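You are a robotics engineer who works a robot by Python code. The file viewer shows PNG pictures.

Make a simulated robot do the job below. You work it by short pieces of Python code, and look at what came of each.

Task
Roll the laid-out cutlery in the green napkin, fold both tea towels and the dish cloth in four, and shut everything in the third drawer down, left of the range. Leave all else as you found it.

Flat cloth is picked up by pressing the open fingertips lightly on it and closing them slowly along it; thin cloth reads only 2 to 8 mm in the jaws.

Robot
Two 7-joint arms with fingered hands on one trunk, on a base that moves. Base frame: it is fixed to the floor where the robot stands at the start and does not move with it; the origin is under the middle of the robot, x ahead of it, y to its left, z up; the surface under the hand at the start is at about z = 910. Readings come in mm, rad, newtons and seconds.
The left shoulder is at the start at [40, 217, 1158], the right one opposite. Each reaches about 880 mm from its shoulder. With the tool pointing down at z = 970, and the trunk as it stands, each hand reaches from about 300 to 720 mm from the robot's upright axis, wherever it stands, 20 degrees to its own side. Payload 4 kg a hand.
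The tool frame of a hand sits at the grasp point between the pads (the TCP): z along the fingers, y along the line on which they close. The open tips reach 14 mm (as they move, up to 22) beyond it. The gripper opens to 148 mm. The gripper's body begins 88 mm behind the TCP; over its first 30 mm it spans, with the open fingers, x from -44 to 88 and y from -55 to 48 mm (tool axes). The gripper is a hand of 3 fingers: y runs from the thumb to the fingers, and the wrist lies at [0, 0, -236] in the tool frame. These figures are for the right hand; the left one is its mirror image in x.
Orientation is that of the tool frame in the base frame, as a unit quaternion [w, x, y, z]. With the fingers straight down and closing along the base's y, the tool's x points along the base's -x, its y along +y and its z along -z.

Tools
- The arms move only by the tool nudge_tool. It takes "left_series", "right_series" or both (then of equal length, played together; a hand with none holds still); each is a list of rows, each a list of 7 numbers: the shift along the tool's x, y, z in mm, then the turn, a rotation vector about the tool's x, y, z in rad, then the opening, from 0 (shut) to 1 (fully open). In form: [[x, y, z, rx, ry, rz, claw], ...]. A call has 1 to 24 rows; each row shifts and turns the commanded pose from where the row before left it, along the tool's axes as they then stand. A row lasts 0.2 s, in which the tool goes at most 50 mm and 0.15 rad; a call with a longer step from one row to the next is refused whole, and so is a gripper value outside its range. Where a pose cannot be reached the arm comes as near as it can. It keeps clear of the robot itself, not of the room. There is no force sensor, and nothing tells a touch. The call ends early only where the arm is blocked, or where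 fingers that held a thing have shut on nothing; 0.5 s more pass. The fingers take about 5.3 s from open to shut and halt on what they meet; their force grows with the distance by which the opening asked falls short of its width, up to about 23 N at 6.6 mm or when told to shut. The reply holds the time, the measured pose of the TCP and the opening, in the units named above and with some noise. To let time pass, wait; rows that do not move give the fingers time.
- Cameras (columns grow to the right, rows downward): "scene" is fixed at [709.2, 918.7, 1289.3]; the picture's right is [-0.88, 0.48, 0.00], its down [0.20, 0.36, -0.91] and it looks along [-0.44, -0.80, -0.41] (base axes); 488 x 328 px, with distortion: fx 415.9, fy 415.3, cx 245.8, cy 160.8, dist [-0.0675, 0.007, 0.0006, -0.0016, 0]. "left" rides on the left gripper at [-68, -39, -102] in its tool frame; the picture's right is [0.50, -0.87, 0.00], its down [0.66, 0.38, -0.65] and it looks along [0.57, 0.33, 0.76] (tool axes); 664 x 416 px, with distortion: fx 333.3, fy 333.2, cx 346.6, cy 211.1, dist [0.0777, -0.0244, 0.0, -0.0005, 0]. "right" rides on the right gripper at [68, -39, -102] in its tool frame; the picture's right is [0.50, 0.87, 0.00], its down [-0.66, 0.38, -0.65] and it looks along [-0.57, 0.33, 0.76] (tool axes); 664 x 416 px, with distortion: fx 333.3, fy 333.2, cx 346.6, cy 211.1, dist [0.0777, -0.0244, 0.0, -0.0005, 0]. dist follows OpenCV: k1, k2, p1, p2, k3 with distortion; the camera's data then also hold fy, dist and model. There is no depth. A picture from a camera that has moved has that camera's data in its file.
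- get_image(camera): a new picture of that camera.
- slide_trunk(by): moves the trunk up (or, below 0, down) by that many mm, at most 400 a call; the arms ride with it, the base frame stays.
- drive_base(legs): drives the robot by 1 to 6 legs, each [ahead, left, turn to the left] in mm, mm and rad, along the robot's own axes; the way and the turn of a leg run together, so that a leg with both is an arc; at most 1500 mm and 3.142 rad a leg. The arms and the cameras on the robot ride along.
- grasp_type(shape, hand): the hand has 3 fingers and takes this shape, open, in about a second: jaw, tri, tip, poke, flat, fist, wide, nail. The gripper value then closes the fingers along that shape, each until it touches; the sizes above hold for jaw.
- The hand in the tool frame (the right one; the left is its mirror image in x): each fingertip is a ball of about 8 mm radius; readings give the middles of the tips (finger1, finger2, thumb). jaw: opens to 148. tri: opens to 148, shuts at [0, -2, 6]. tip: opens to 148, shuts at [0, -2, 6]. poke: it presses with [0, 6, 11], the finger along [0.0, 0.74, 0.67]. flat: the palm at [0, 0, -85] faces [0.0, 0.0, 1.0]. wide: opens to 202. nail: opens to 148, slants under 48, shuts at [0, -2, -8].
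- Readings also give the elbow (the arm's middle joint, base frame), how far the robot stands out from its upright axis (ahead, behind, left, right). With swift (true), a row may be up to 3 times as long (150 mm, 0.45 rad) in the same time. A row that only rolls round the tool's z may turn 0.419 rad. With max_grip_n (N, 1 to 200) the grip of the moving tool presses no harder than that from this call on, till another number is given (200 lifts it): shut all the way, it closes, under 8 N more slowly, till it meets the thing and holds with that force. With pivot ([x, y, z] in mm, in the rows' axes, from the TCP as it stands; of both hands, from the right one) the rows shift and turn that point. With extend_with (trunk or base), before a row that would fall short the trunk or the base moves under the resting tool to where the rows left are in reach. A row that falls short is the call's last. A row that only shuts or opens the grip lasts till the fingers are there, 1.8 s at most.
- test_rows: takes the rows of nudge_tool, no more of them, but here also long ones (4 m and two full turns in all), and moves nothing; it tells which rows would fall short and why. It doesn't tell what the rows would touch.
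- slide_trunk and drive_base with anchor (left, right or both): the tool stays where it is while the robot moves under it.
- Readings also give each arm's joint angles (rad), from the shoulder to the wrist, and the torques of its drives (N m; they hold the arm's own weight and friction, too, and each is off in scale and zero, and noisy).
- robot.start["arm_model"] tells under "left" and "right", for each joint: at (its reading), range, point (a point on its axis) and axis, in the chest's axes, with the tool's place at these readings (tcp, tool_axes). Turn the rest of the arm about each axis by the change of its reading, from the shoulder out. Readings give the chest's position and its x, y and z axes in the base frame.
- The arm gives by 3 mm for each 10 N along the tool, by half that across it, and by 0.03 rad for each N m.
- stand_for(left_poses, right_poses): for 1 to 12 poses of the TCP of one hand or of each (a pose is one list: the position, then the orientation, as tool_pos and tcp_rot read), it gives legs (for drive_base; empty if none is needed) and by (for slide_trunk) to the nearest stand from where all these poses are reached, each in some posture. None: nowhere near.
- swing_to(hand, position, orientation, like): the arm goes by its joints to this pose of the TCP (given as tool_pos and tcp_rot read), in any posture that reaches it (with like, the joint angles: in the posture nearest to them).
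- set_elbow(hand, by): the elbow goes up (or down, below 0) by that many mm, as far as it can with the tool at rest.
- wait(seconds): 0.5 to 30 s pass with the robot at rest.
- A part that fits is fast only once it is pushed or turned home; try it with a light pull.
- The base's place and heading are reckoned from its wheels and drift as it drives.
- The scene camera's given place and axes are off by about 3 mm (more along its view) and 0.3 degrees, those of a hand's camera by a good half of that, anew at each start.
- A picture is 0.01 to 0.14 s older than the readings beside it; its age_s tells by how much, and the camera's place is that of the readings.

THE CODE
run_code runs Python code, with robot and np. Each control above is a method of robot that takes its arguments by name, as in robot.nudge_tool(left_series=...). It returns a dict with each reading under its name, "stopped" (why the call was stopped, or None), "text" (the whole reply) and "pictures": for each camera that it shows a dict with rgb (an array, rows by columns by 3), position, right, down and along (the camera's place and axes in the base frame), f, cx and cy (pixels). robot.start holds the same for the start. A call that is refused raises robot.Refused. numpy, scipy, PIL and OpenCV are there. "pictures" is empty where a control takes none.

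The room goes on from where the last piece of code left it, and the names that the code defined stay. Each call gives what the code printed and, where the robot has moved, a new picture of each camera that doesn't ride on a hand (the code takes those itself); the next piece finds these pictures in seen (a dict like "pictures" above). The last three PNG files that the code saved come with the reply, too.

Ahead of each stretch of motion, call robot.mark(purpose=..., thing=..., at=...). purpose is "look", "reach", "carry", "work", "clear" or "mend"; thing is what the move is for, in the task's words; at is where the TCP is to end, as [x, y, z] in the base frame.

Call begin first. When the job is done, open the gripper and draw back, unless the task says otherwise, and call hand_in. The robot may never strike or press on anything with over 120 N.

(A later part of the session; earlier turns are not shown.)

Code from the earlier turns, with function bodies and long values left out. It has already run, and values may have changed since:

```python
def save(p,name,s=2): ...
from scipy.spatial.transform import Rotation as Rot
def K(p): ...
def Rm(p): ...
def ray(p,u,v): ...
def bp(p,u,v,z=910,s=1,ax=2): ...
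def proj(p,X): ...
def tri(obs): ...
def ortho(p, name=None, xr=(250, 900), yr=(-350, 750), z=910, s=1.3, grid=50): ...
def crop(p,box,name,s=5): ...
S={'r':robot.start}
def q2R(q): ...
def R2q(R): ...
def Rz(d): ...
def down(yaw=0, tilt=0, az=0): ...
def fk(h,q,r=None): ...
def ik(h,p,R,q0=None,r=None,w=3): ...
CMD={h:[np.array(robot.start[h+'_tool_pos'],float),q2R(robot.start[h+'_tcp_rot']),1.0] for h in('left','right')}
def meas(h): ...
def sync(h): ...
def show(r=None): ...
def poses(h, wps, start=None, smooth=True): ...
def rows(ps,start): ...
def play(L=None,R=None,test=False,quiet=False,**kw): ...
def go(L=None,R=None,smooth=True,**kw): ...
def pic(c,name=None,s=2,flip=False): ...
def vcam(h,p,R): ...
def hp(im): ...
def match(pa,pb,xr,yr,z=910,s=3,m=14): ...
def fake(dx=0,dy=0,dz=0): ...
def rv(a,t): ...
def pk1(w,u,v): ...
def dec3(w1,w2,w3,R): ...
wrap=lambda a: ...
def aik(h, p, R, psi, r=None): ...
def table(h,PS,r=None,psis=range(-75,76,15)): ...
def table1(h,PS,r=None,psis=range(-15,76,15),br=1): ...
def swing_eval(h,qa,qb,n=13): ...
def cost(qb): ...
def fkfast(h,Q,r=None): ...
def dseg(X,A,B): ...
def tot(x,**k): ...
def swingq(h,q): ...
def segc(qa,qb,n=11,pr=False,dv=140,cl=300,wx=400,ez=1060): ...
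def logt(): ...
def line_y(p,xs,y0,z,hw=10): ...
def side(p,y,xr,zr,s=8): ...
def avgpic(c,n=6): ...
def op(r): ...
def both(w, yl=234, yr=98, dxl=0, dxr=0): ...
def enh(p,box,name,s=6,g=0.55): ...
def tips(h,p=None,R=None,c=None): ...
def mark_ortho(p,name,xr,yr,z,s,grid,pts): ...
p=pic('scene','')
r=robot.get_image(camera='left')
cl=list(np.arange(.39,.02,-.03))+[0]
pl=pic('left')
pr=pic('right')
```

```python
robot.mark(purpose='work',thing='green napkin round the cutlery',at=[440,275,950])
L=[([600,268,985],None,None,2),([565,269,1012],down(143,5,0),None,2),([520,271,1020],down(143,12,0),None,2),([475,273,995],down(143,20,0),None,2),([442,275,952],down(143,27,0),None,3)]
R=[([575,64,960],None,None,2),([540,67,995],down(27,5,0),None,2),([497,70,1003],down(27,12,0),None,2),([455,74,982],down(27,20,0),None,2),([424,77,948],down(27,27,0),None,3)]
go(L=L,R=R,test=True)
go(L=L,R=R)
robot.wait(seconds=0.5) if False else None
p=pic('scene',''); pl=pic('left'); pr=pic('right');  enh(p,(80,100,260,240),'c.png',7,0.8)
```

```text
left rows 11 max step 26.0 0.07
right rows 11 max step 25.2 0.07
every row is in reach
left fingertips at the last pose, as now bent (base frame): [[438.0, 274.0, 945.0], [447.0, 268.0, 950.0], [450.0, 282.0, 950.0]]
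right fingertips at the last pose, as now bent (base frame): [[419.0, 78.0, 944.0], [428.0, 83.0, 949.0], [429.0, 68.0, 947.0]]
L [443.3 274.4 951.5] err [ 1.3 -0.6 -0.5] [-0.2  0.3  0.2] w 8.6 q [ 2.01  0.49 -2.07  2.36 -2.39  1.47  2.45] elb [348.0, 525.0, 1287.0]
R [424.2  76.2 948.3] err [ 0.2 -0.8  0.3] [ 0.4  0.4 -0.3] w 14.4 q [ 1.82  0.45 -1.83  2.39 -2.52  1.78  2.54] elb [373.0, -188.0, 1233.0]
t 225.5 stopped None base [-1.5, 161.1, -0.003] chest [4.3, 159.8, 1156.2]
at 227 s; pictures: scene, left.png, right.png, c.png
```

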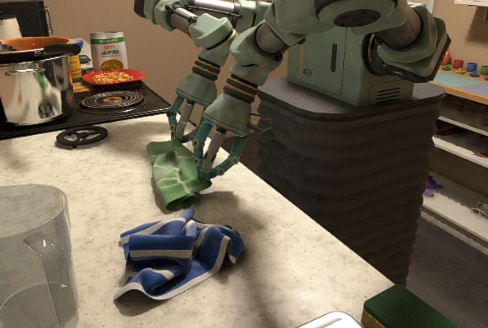

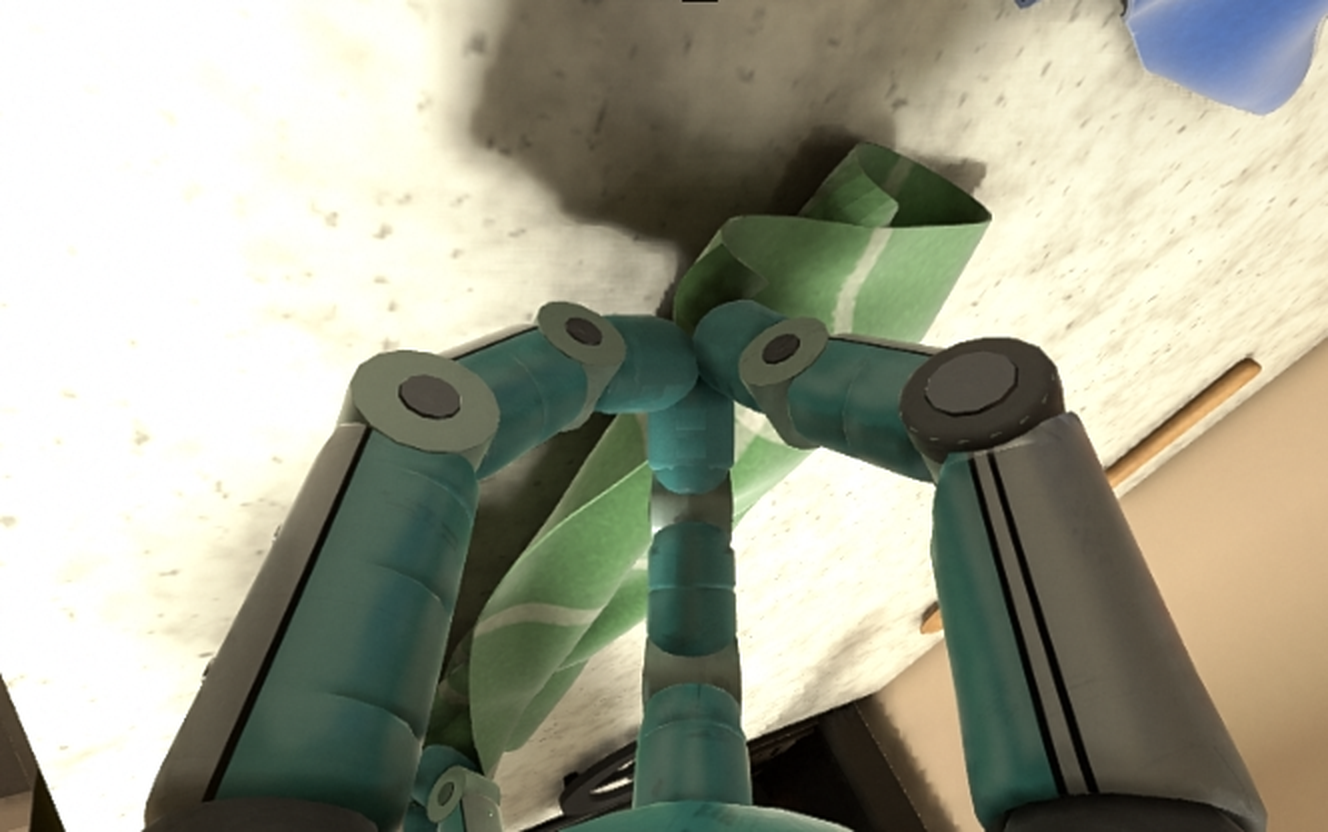

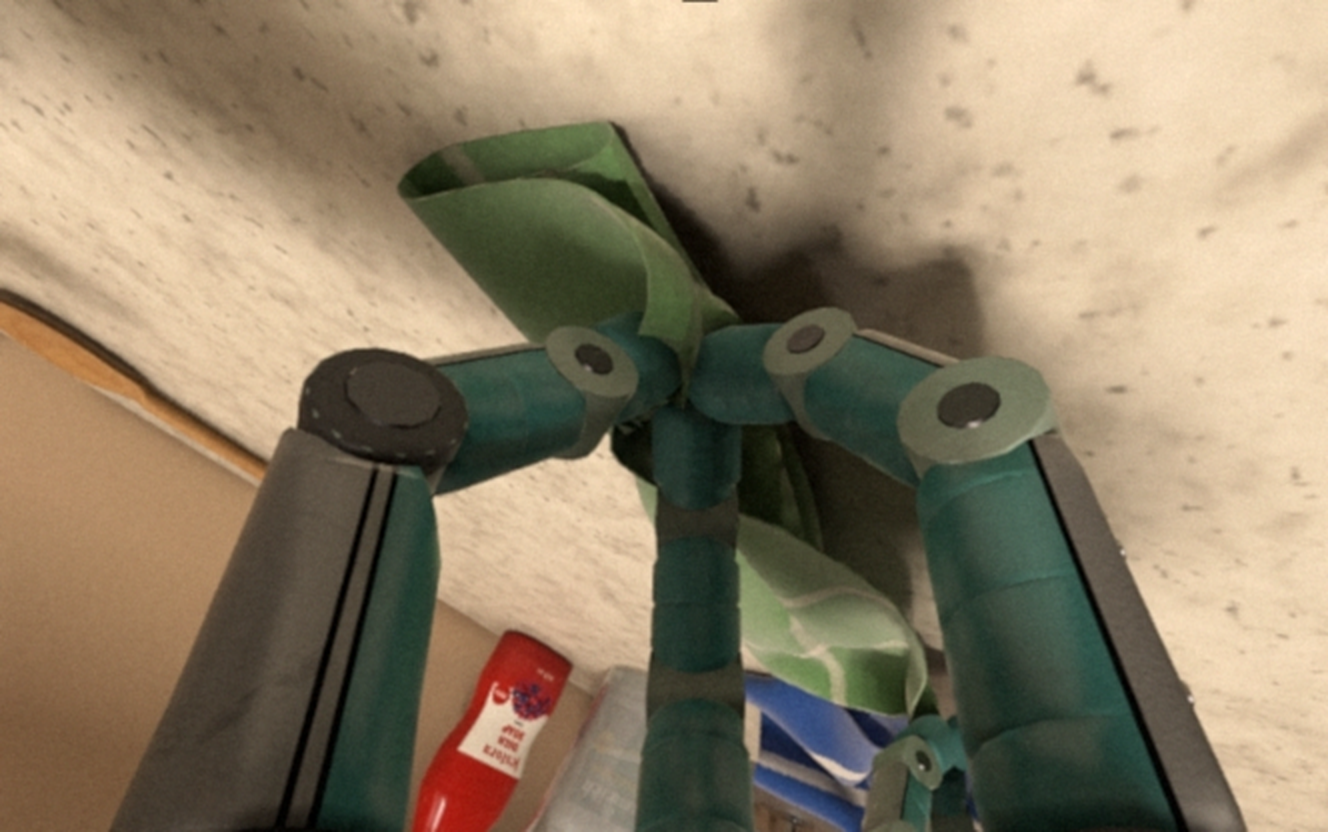

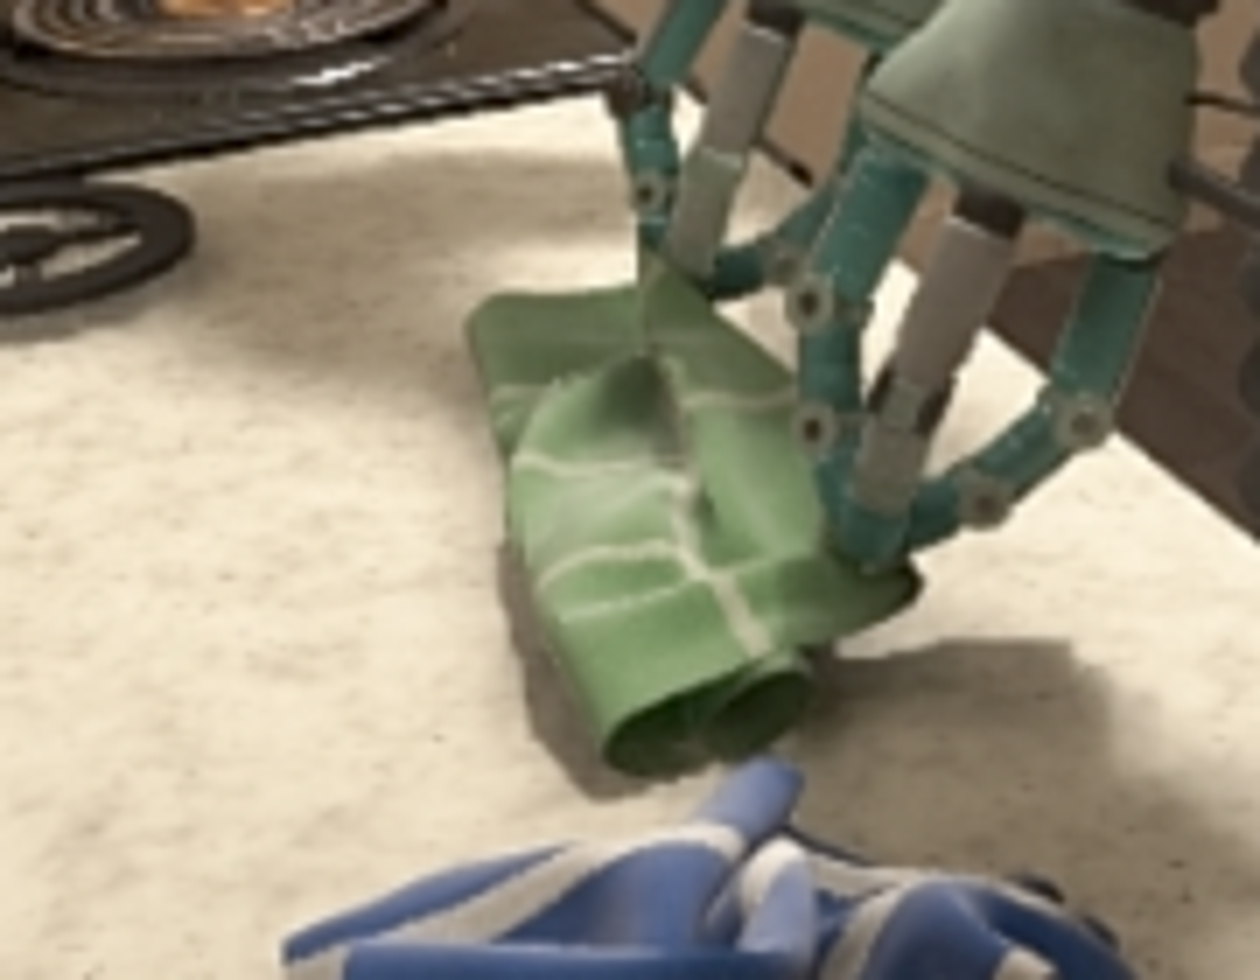

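```python
L=[([424,277,938],down(143,30,0),None,3)]
R=[([408,79,936],down(27,30,0),None,3)]
go(L=L,R=R)
p=avgpic('scene'); pl=pic('left',''); pr=pic('right');  enh(p,(80,100,260,240),'c.png',7,0.8)
ortho(p,'a.png',xr=(360,600),yr=(-40,380),z=928,s=2.6,grid=20)
```

```text
L [425.  277.  937.9] err [ 1.   0.  -0.1] [-0.2  0.3  0.2] w 8.6 q [ 1.98  0.47 -2.11  2.46 -2.56  1.55  2.58] elb [355.0, 517.0, 1278.0]
R [408.4  79.  936.5] err [0.4 0.  0.5] [ 0.4  0.3 -0.3] w 14.4 q [ 1.8   0.4  -1.88  2.47 -2.66  1.85  2.65] elb [380.0, -172.0, 1227.0]
t 232.0 stopped None base [-1.5, 161.1, -0.003] chest [4.2, 159.9, 1156.2]
at 235 s; pictures: scene, right.png, c.png, a.png
```

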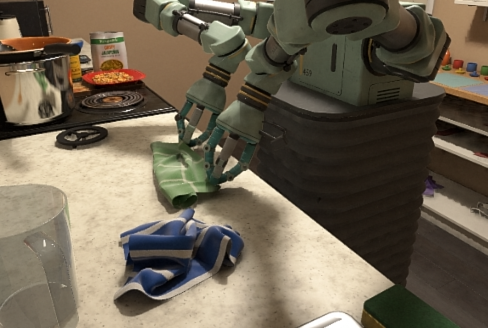

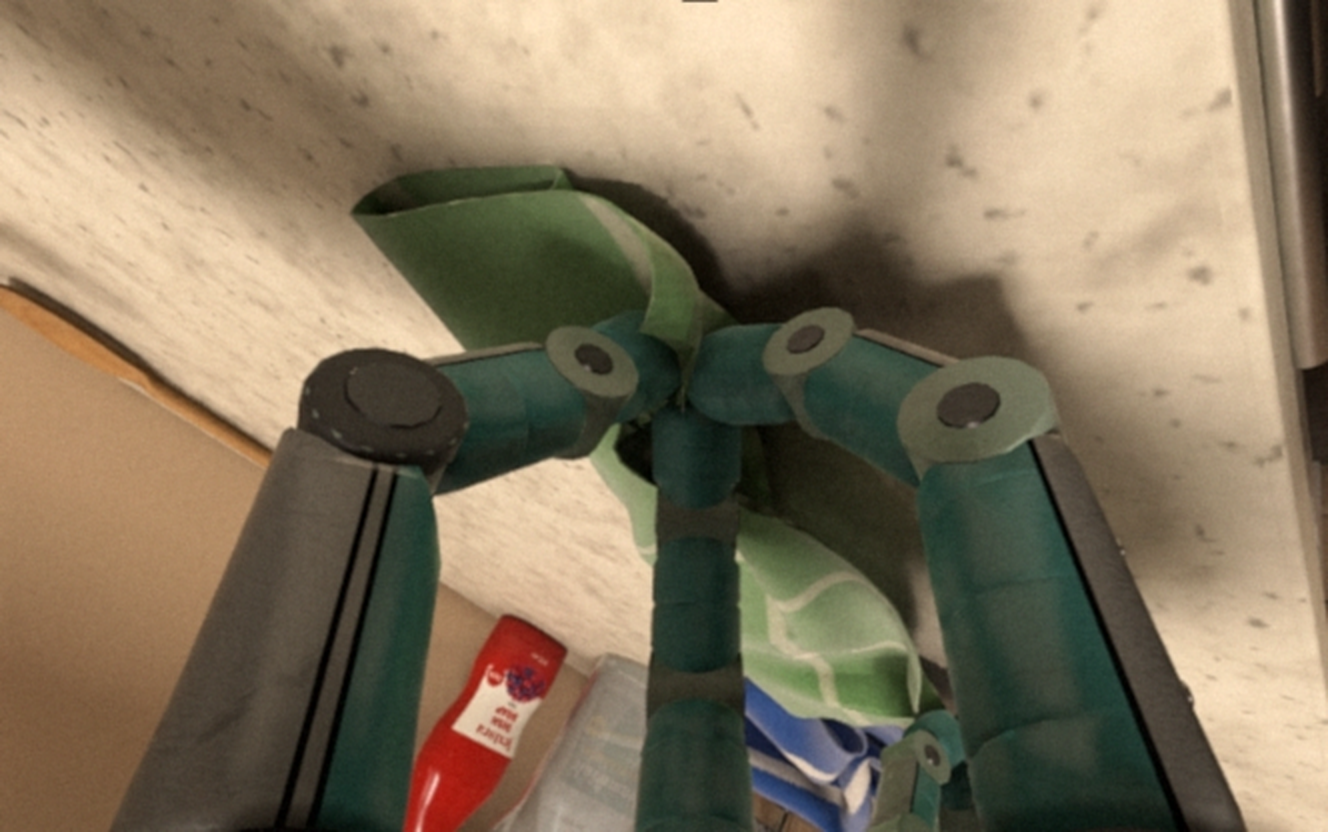

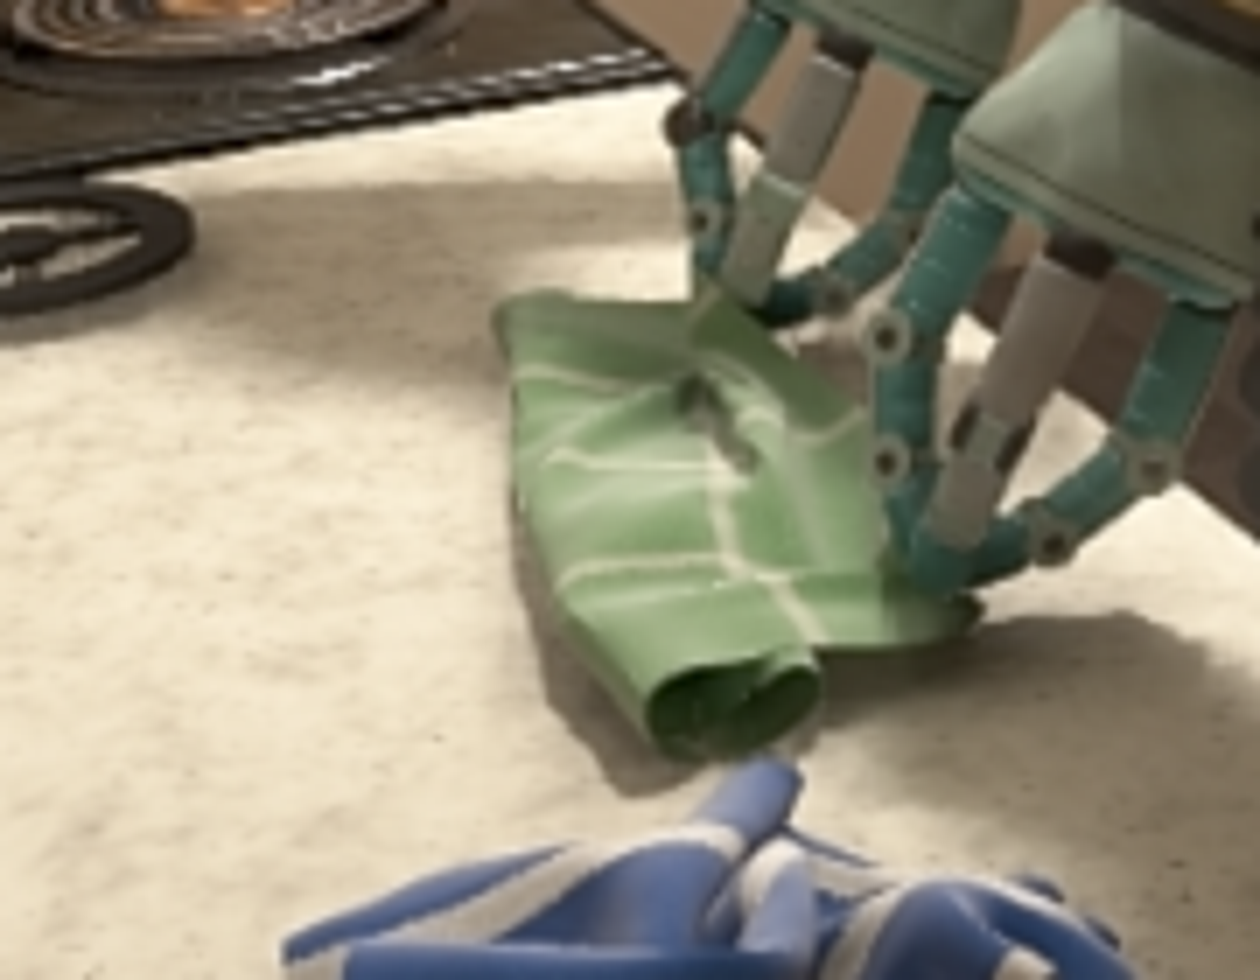

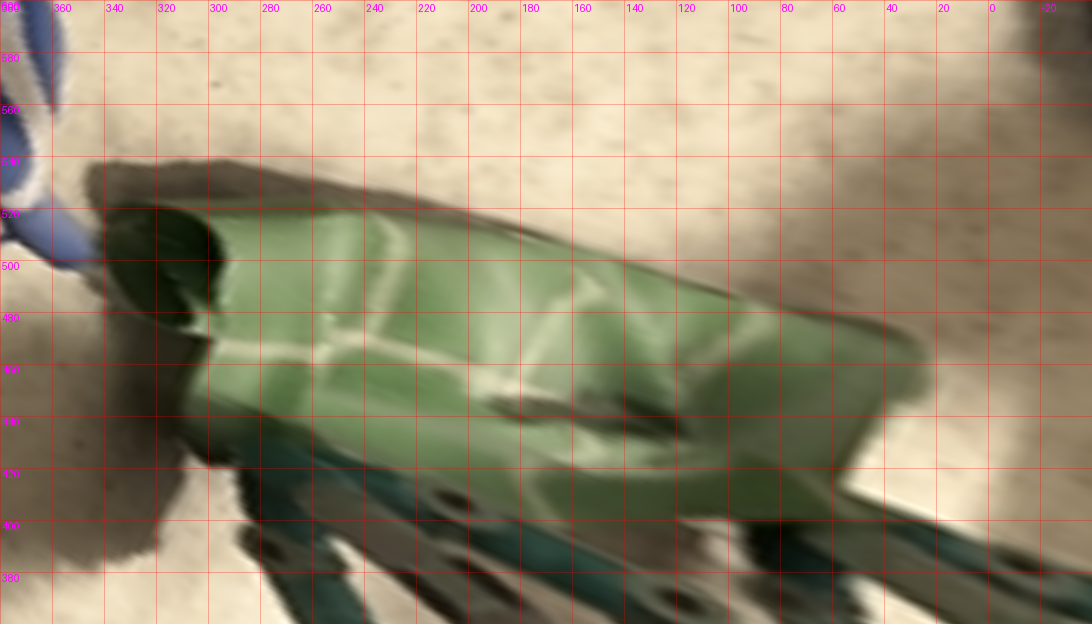

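```python
robot.mark(purpose='clear',thing='green napkin',at=[480,240,990])
L=[([416,277,944],None,.16,4),([408,275,962],down(143,24,0),.28,3),([440,258,995],down(141,12,0),.40,3),([482,240,992],down(139,0,0),.52,3)]
R=[([400,79,943],None,.16,4),([392,81,961],down(27,24,0),.28,3),([418,90,995],down(23,12,0),.40,3),([455,100,992],down(19,0,0),.52,3)]
go(L=L,R=R)
p=pic('scene',''); pl=pic('left'); pr=pic('right');  enh(p,(80,100,260,240),'c.png',7,0.8)
```

```text
L [482.7 238.8 991.9] err [ 0.7 -1.2 -0.1] [-0.2  0.1 -0.1] w 76.3 q [ 2.    0.38 -1.96  1.74 -1.66  1.55  1.63] elb [361.0, 486.0, 1292.0]
R [455.   99.7 992.2] err [ 0.  -0.3  0.2] [ 0.5  0.3 -0.2] w 75.8 q [ 1.82  0.4  -1.67  1.83 -1.92  1.82  2.08] elb [377.0, -172.0, 1240.0]
t 238.4 stopped None base [-1.5, 161.1, -0.003] chest [4.6, 159.7, 1155.8]
at 238 s; pictures: scene, left.png, right.png, c.png
```

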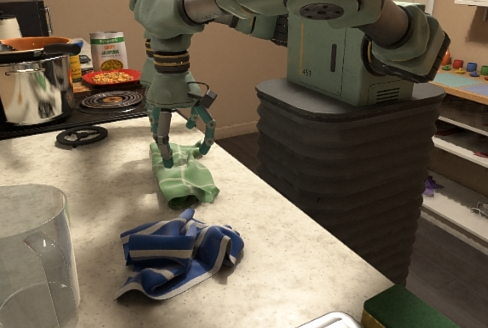

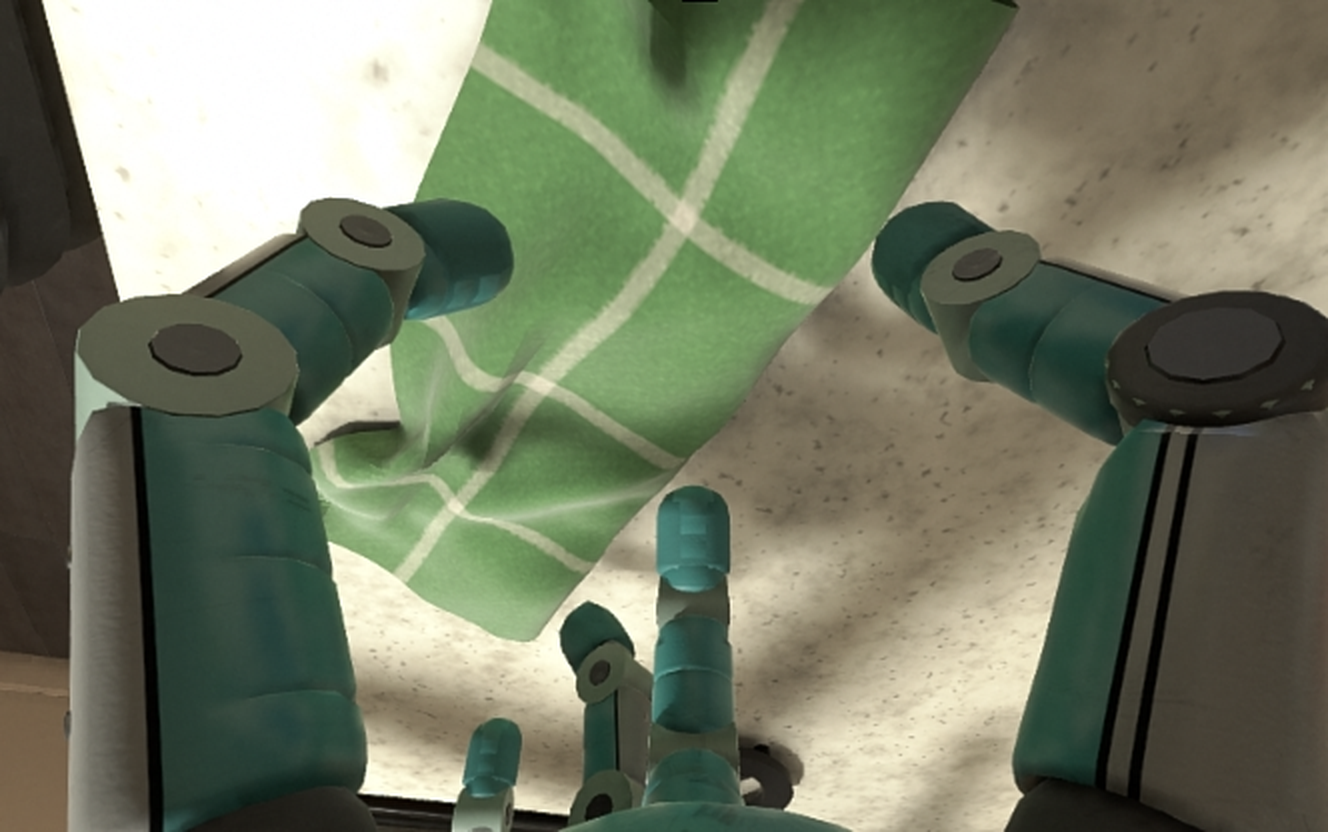

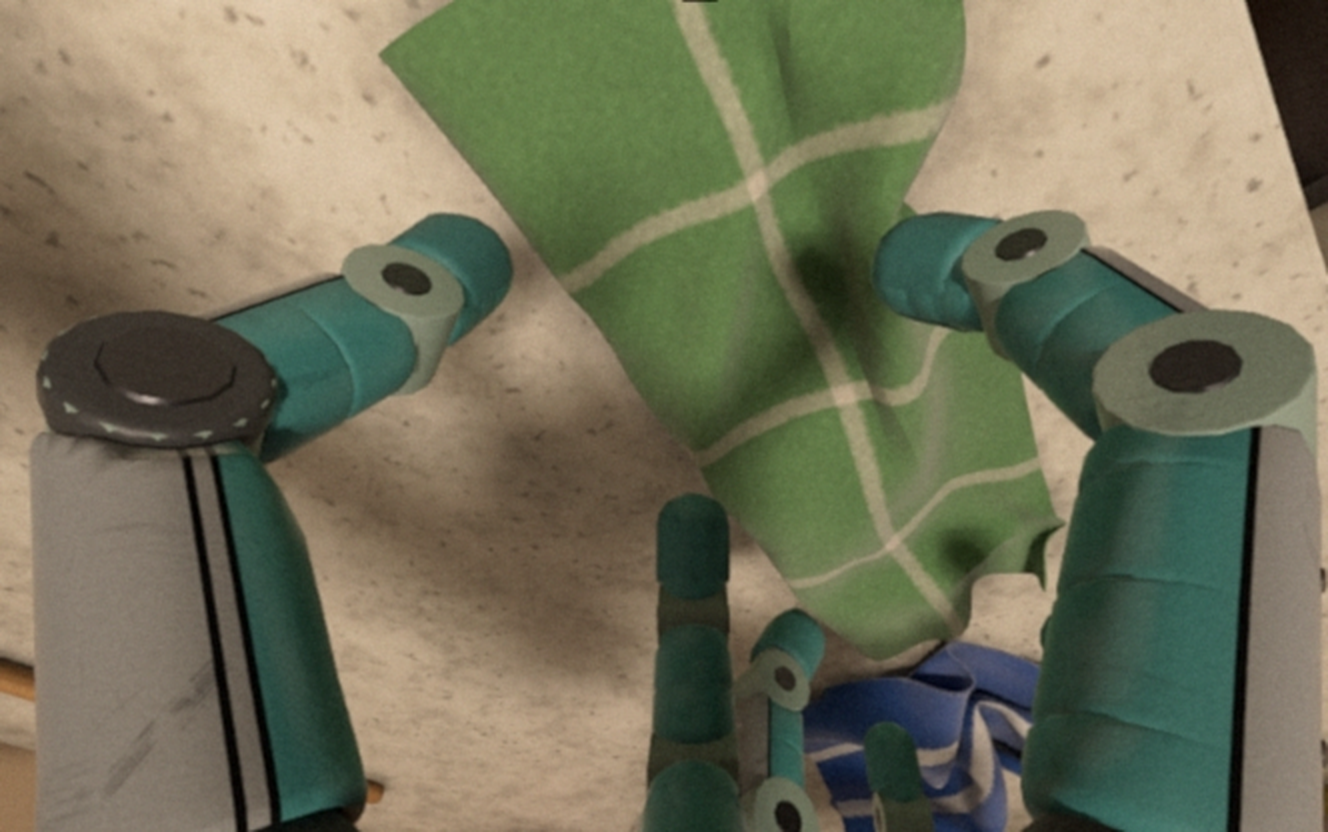

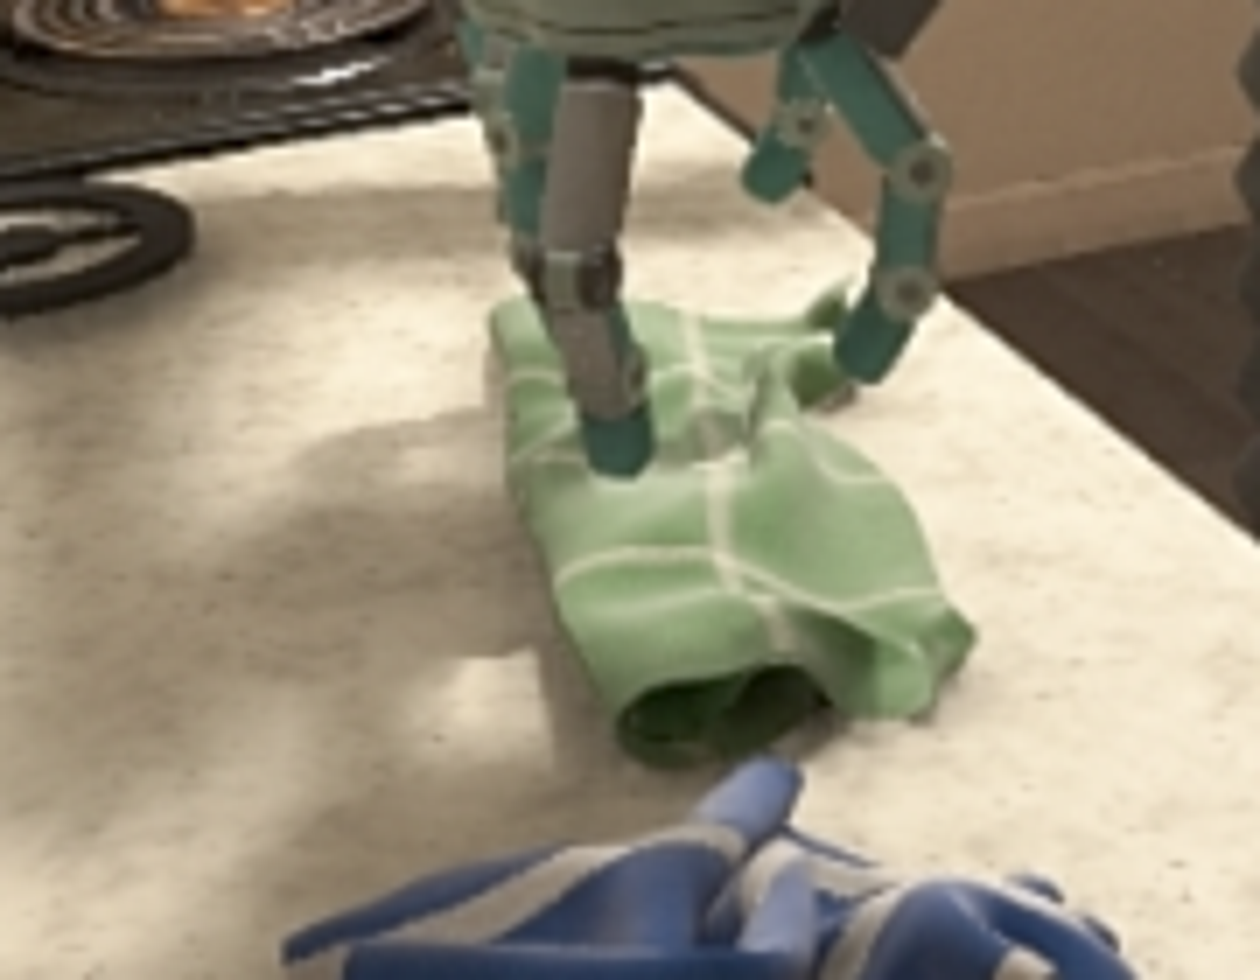

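```python
ortho(pl,'a.png',xr=(360,580),yr=(-10,350),z=925,s=3,grid=20)
ortho(pr,'b.png',xr=(360,580),yr=(-10,350),z=925,s=3,grid=20)
for a,b in [((686,218),(891,545)),((535,384),(845,394)),((455,508),(757,184)),((820,298),(793,585)),((680,463),(703,462)),((592,570),(568,285)),((475,52),(1040,464)),((403,580),None),((535,640),(382,54))]:
    if b: 
        X,e=tri([(pl,*a,2),(pr,*b,2)]); print(X.round(0),e)
```

```text
[479. 244. 932.] [0.2, 0.2]
[453. 174. 927.] [0.9, 0.9]
[434. 103. 923.] [0.1, 0.1]
[520. 236. 936.] [0.0, 0.0]
[504. 162. 933.] [0.3, 0.3]
[491.  89. 928.] [0.4, 0.4]
[422. 259. 916.] [0.0, 0.0]
[479.  25. 926.] [0.1, 0.1]
at 238 s; pictures: a.png, b.png
```

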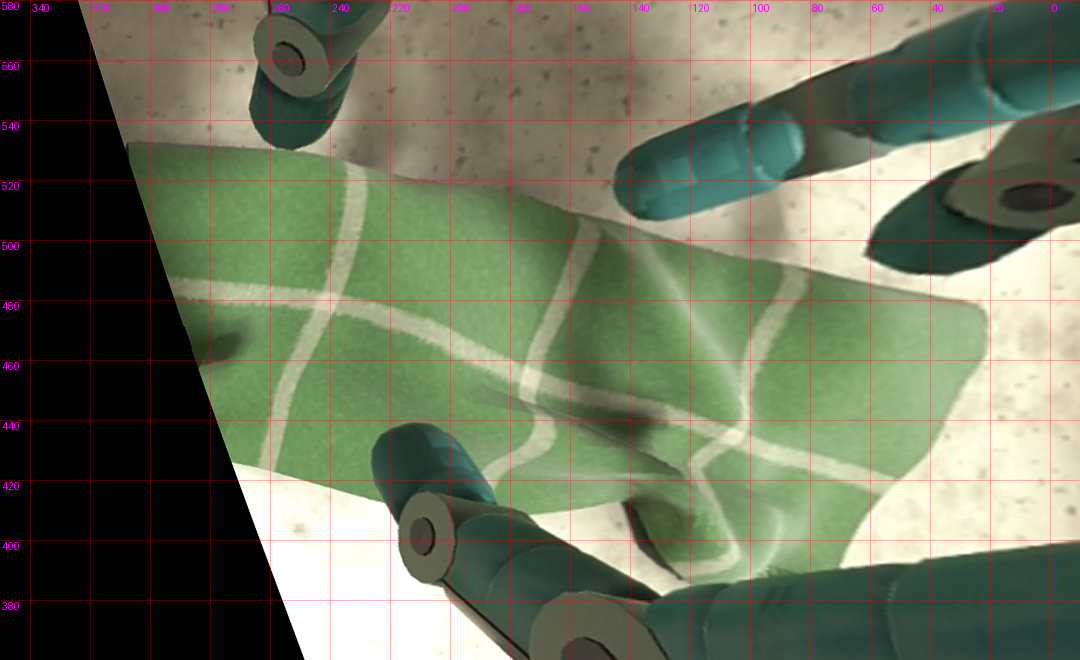

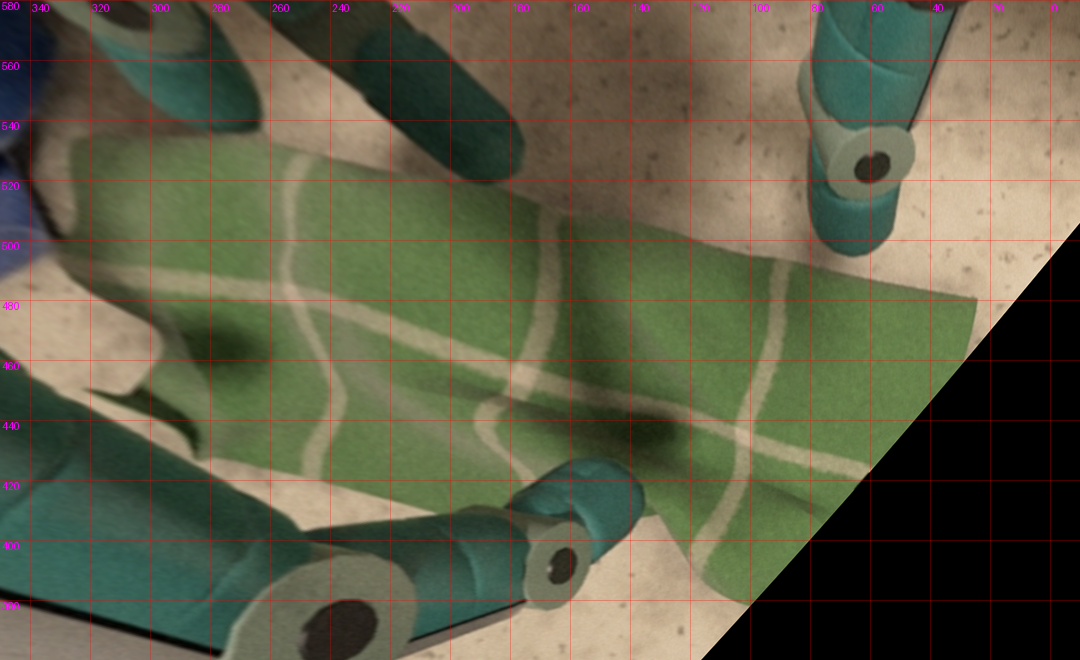

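```python
nv=np.array([np.cos(np.radians(-14)),np.sin(np.radians(-14))])
fl=np.array([523.,236]); fr=np.array([492.,88])
cL=fl-13.5*nv; cR=fr-13.5*nv
print(cL,cR,np.linalg.norm(cL-cR))
L=[([*cL,960],down(136),.6,2),([*cL,927.5],None,None,3)]
R=[([*cR,960],down(16),.6,2),([*cR,927.5],None,None,3)]
go(L=L,R=R,test=True)
for x,t in ((790,35),(745,15),(745,20),(745,10)):
    r=go(L=[([x,225,945],down(150,t,0),.2,10)],R=[([x,73,945],down(30,t,0),.2,10)],test=True)
```

```text
[509.9  239.27] [478.9   91.27] 151.21177202850313
left rows 5 max step 25.5 0.026
right rows 5 max step 24.3 0.026
every row is in reach
left fingertips at the last pose, as now bent (base frame): [[466.0, 250.0, 921.0], [524.0, 195.0, 921.0], [543.0, 272.0, 921.0]]
right fingertips at the last pose, as now bent (base frame): [[434.0, 102.0, 922.0], [511.0, 124.0, 922.0], [491.0, 47.0, 921.0]]
left rows 10 max step 31.2 0.064
right rows 10 max step 33.9 0.064
every row is in reach
left fingertips at the last pose, as now bent (base frame): [[757.0, 225.0, 913.0], [814.0, 185.0, 953.0], [813.0, 265.0, 953.0]]
right fingertips at the last pose, as now bent (base frame): [[755.0, 71.0, 913.0], [812.0, 111.0, 953.0], [812.0, 31.0, 952.0]]
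left rows 10 max step 26.8 0.032
right rows 10 max step 29.5 0.032
left hand would fall short: row 10 (row 10: the arm is stretched; short by 22.0 mm and 0.017 rad; no clear posture reaches the last pose from here; it does with the base 100.0 mm ahead and 0.0 to the left; it does with the tool turned by [0.14, -0.506, 0.035] rad about the base axes; with extend_with the robot looks for a place from which the rows are in reach)
right hand would fall short: row 10 (row 10: the arm is stretched; short by 14.0 mm and 0.017 rad; no clear posture reaches the last pose from here; it does with the base 100.0 mm ahead and 0.0 to the left; it does with the tool turned by [0.244, -0.454, 0.07] rad about the base axes; with extend_with the robot looks for a place from which the rows are in reach)
left fingertips at the last pose, as now bent (base frame): [[703.0, 225.0, 926.0], [770.0, 185.0, 944.0], [770.0, 265.0, 944.0]]
right fingertips at the last pose, as now bent (base frame): [[702.0, 72.0, 927.0], [769.0, 111.0, 945.0], [768.0, 31.0, 944.0]]
left rows 10 max step 26.8 0.04
right rows 10 max step 29.5 0.04
every row is in reach
left fingertips at the last pose, as now bent (base frame): [[705.0, 225.0, 923.0], [770.0, 185.0, 947.0], [770.0, 265.0, 946.0]]
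right fingertips at the last pose, as now bent (base frame): [[703.0, 71.0, 923.0], [769.0, 111.0, 947.0], [768.0, 31.0, 946.0]]
left rows 10 max step 26.8 0.026
right rows 10 max step 29.5 0.026
left hand would fall short: row 9, 10 (row 9: the arm is stretched; short by 17.0 mm and 0.017 rad; no clear posture reaches the last pose from here; it does with the base 100.0 mm ahead and 0.0 to the left; it does with the tool turned by [0.14, -0.506, 0.017] rad about the base axes; with extend_with the robot looks for a place from which the rows are in reach)
right hand would fall short: row 9, 10 (row 9: the arm is stretched; short by 8.0 mm and 0.0 rad; no clear posture reaches the last pose from here; it does with the base 100.0 mm ahead and 0.0 to the left; it does with the tool turned by [0.262, -0.454, 0.035] rad about the base axes; with extend_with the robot looks for a place from which the rows are in reach)
left fingertips at the last pose, as now bent (base frame): [[702.0, 225.0, 930.0], [770.0, 185.0, 942.0], [770.0, 265.0, 942.0]]
right fingertips at the last pose, as now bent (base frame): [[700.0, 71.0, 931.0], [769.0, 111.0, 943.0], [768.0, 31.0, 942.0]]
at 238 s; pictures: scene
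```

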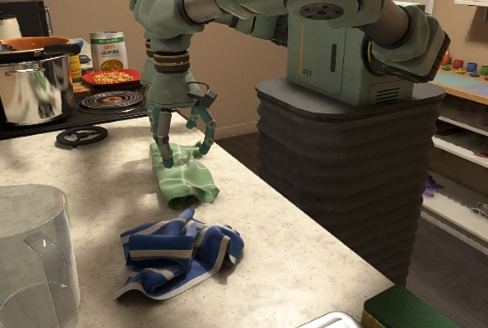

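```python
robot.mark(purpose='reach',thing='napkin roll',at=[*cL,927.5])
go(L=L,R=R,quiet=True)
cl=list(np.arange(.565,.19,-.0375))
def ctr(c0,c): return c0-nv*74*(.6-max(c,.24))*.8
go(L=[([*ctr(cL,c),927.5],None,c,1) for c in cl],R=[([*ctr(cR,c),927.5],None,c,1) for c in cl],max_grip_n=14)
p=pic('scene',''); pl=pic('left'); pr=pic('right');  enh(p,(80,100,260,240),'c.png',7,0.8)
print(S['r']['right_fingertips'],S['r']['left_fingertips'])
```

```text
L [490.9 243.8 928. ] err [ 1.68 -0.62  0.5 ] [-0.1  0.1  0.2] w 31.0 q [ 1.89  0.37 -2.01  1.74 -1.73  1.44  1.64] elb [375.0, 484.0, 1256.0]
R [458.2  95.6 928.4] err [-0.02 -0.82  0.9 ] [ 0.3  0.2 -0.3] w 24.2 q [ 1.7   0.41 -1.71  1.85 -2.02  1.74  2.19] elb [384.0, -174.0, 1198.0]
t 242.7 stopped None base [-1.5, 161.1, -0.003] chest [4.8, 159.6, 1156.7]
[[9.9, 5.0, 1.1], [-11.7, 6.5, 2.2], [-0.6, -15.4, 4.6]] [[-18.3, 10.7, 3.9], [19.2, 10.1, 5.1], [0.1, -24.3, 6.4]]
at 244 s; pictures: scene, left.png, right.png, c.png
```

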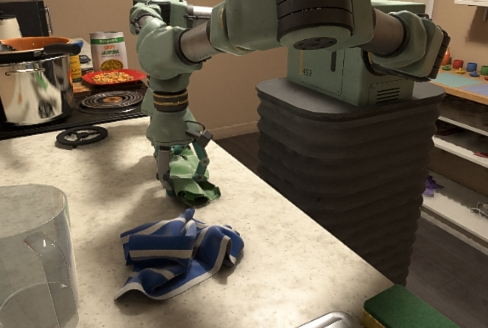

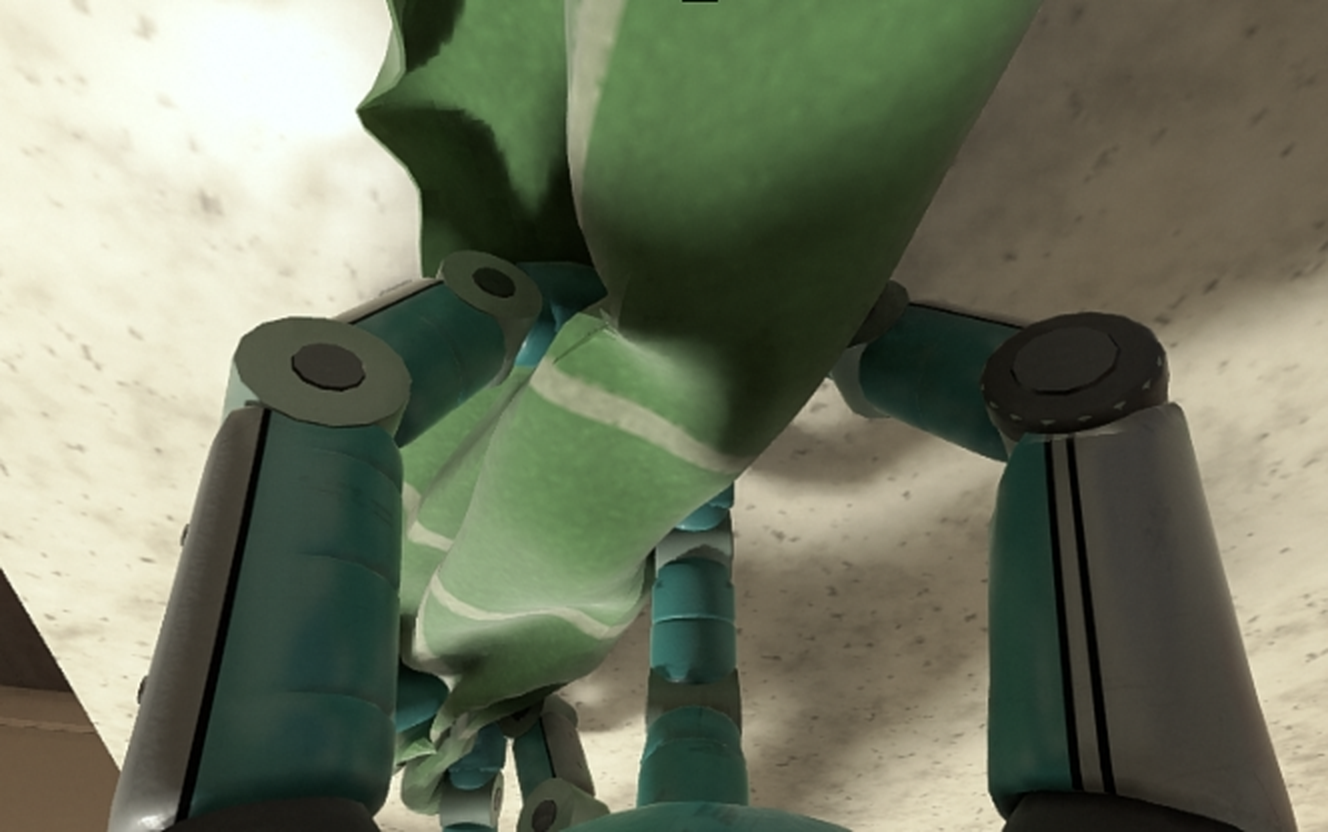

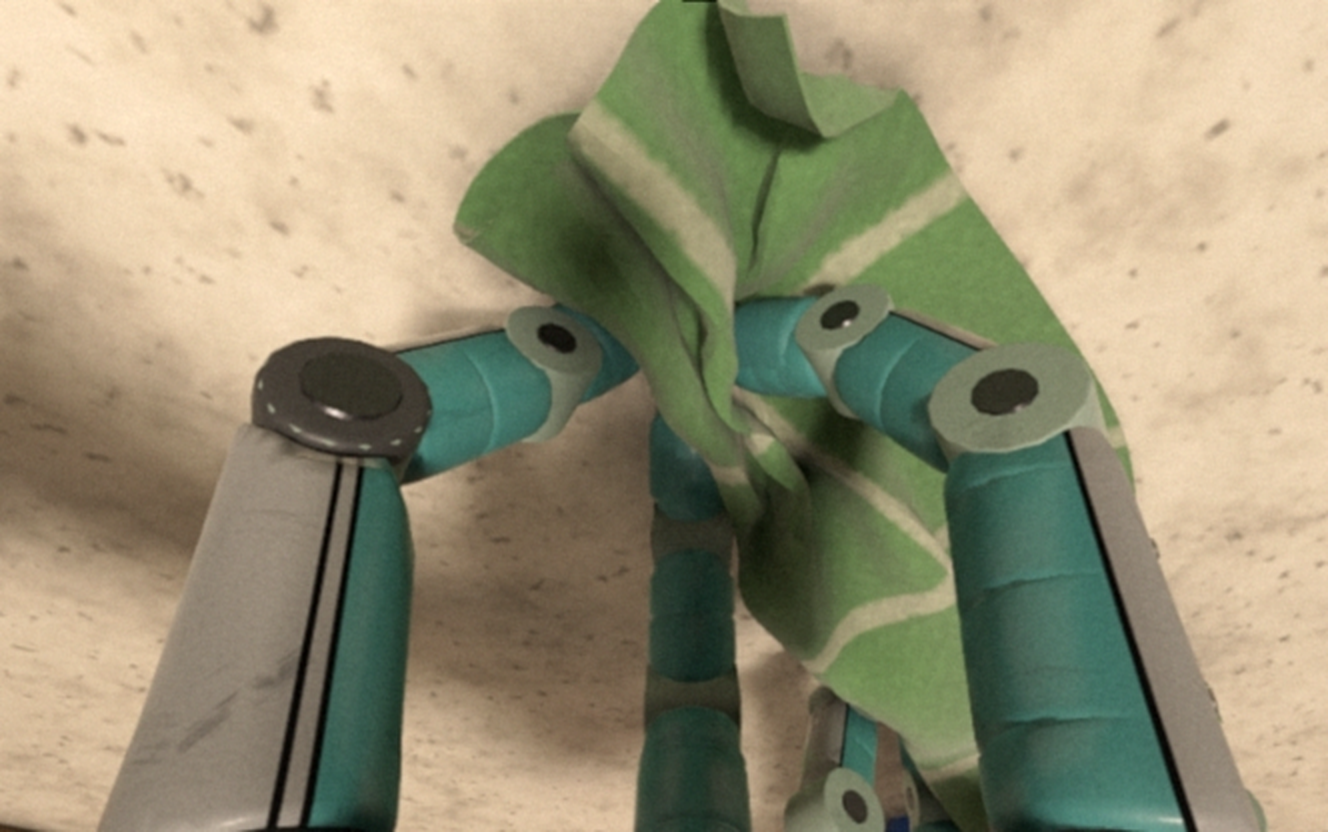

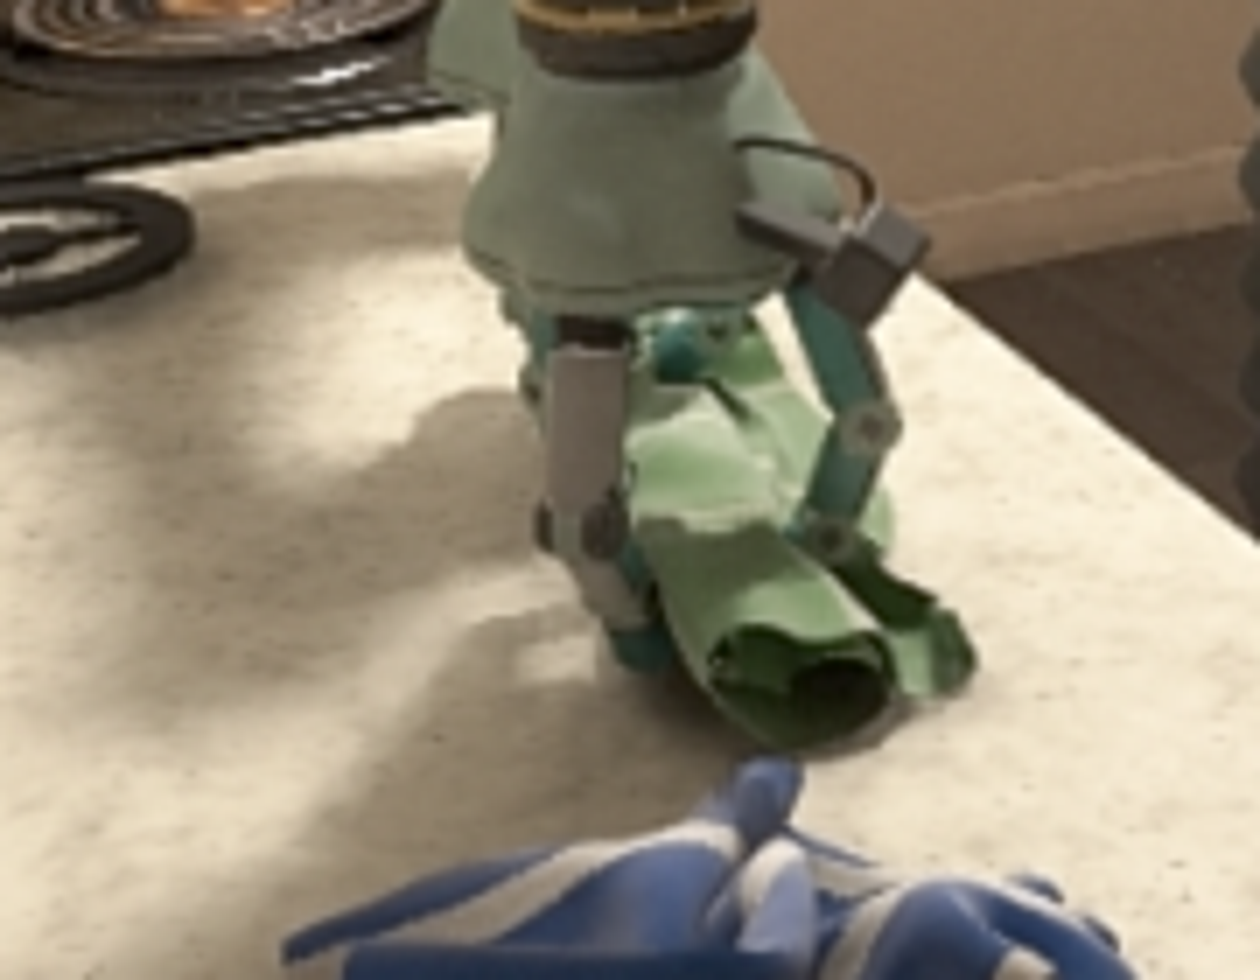

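```python
def grab2():
    m=(CMD['left'][0]+CMD['right'][0])/2
    return dict(m=m,**{h:(CMD[h][0]-m,CMD[h][1].copy()) for h in('left','right')})
def rigid(G,wps):
    # wps: (mid,yaw_deg,tilt_deg,claw,n)
    out={}
    for h,k in(('left','L'),('right','R')):
        out[k]=[]
        for m,yw,t,c,n in wps:
            Q=Rot.from_rotvec([0,-np.radians(t),0]).as_matrix()@Rz(yw)
            out[k].append((np.array(m,float)+Q@G[h][0],Q@G[h][1],c,n))
    return out
G=grab2(); print(G['m'],G['left'][0])
yw=np.degrees(np.arctan2(G['left'][0][0],G['left'][0][1])); print(yw)
robot.mark(purpose='carry',thing='napkin roll',at=[795,226,990])
w=[([476,170,950],0,0,None,3),([540,166,995],yw*.5,6,None,3),([700,156,1000],yw,27,None,5),([795,150,988],yw,38,None,4)]
go(**rigid(G,w),test=True)
go(**rigid(G,w[:1]),quiet=True) if False else None
go(**rigid(G,w))
p=pic('scene',''); pl=pic('left'); pr=pic('right');  enh(p,(0,80,200,240),'c.png',6,0.8)
```

```text
[473.72 170.42 927.5 ] [15.5 74.   0. ]
11.83011332616804
left rows 15 max step 33.3 0.076
right rows 15 max step 36.5 0.076
every row is in reach
left fingertips at the last pose, as now bent (base frame): [[780.0, 226.0, 967.0], [809.0, 203.0, 990.0], [810.0, 247.0, 992.0]]
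right fingertips at the last pose, as now bent (base frame): [[786.0, 72.0, 975.0], [805.0, 84.0, 988.0], [805.0, 56.0, 988.0]]
L [796.2 226.1 986.1] err [ 1.2   0.49 -1.9 ] [-0.1  0.1 -0. ] w 35.3 q [ 1.72  0.04 -1.95  0.72 -1.94  1.09  1.52] elb [403.0, 365.0, 1201.0]
R [794.9  72.4 986.8] err [-0.1  -1.99 -1.2 ] [ 0.3  0.6 -0.1] w 34.8 q [ 1.65  0.12 -1.7   0.78 -2.2   1.21  1.53] elb [405.0, -72.0, 1182.0]
t 249.2 stopped None base [-1.5, 161.1, -0.003] chest [6.3, 159.6, 1156.6]
at 249 s; pictures: scene, left.png, right.png, c.png
```

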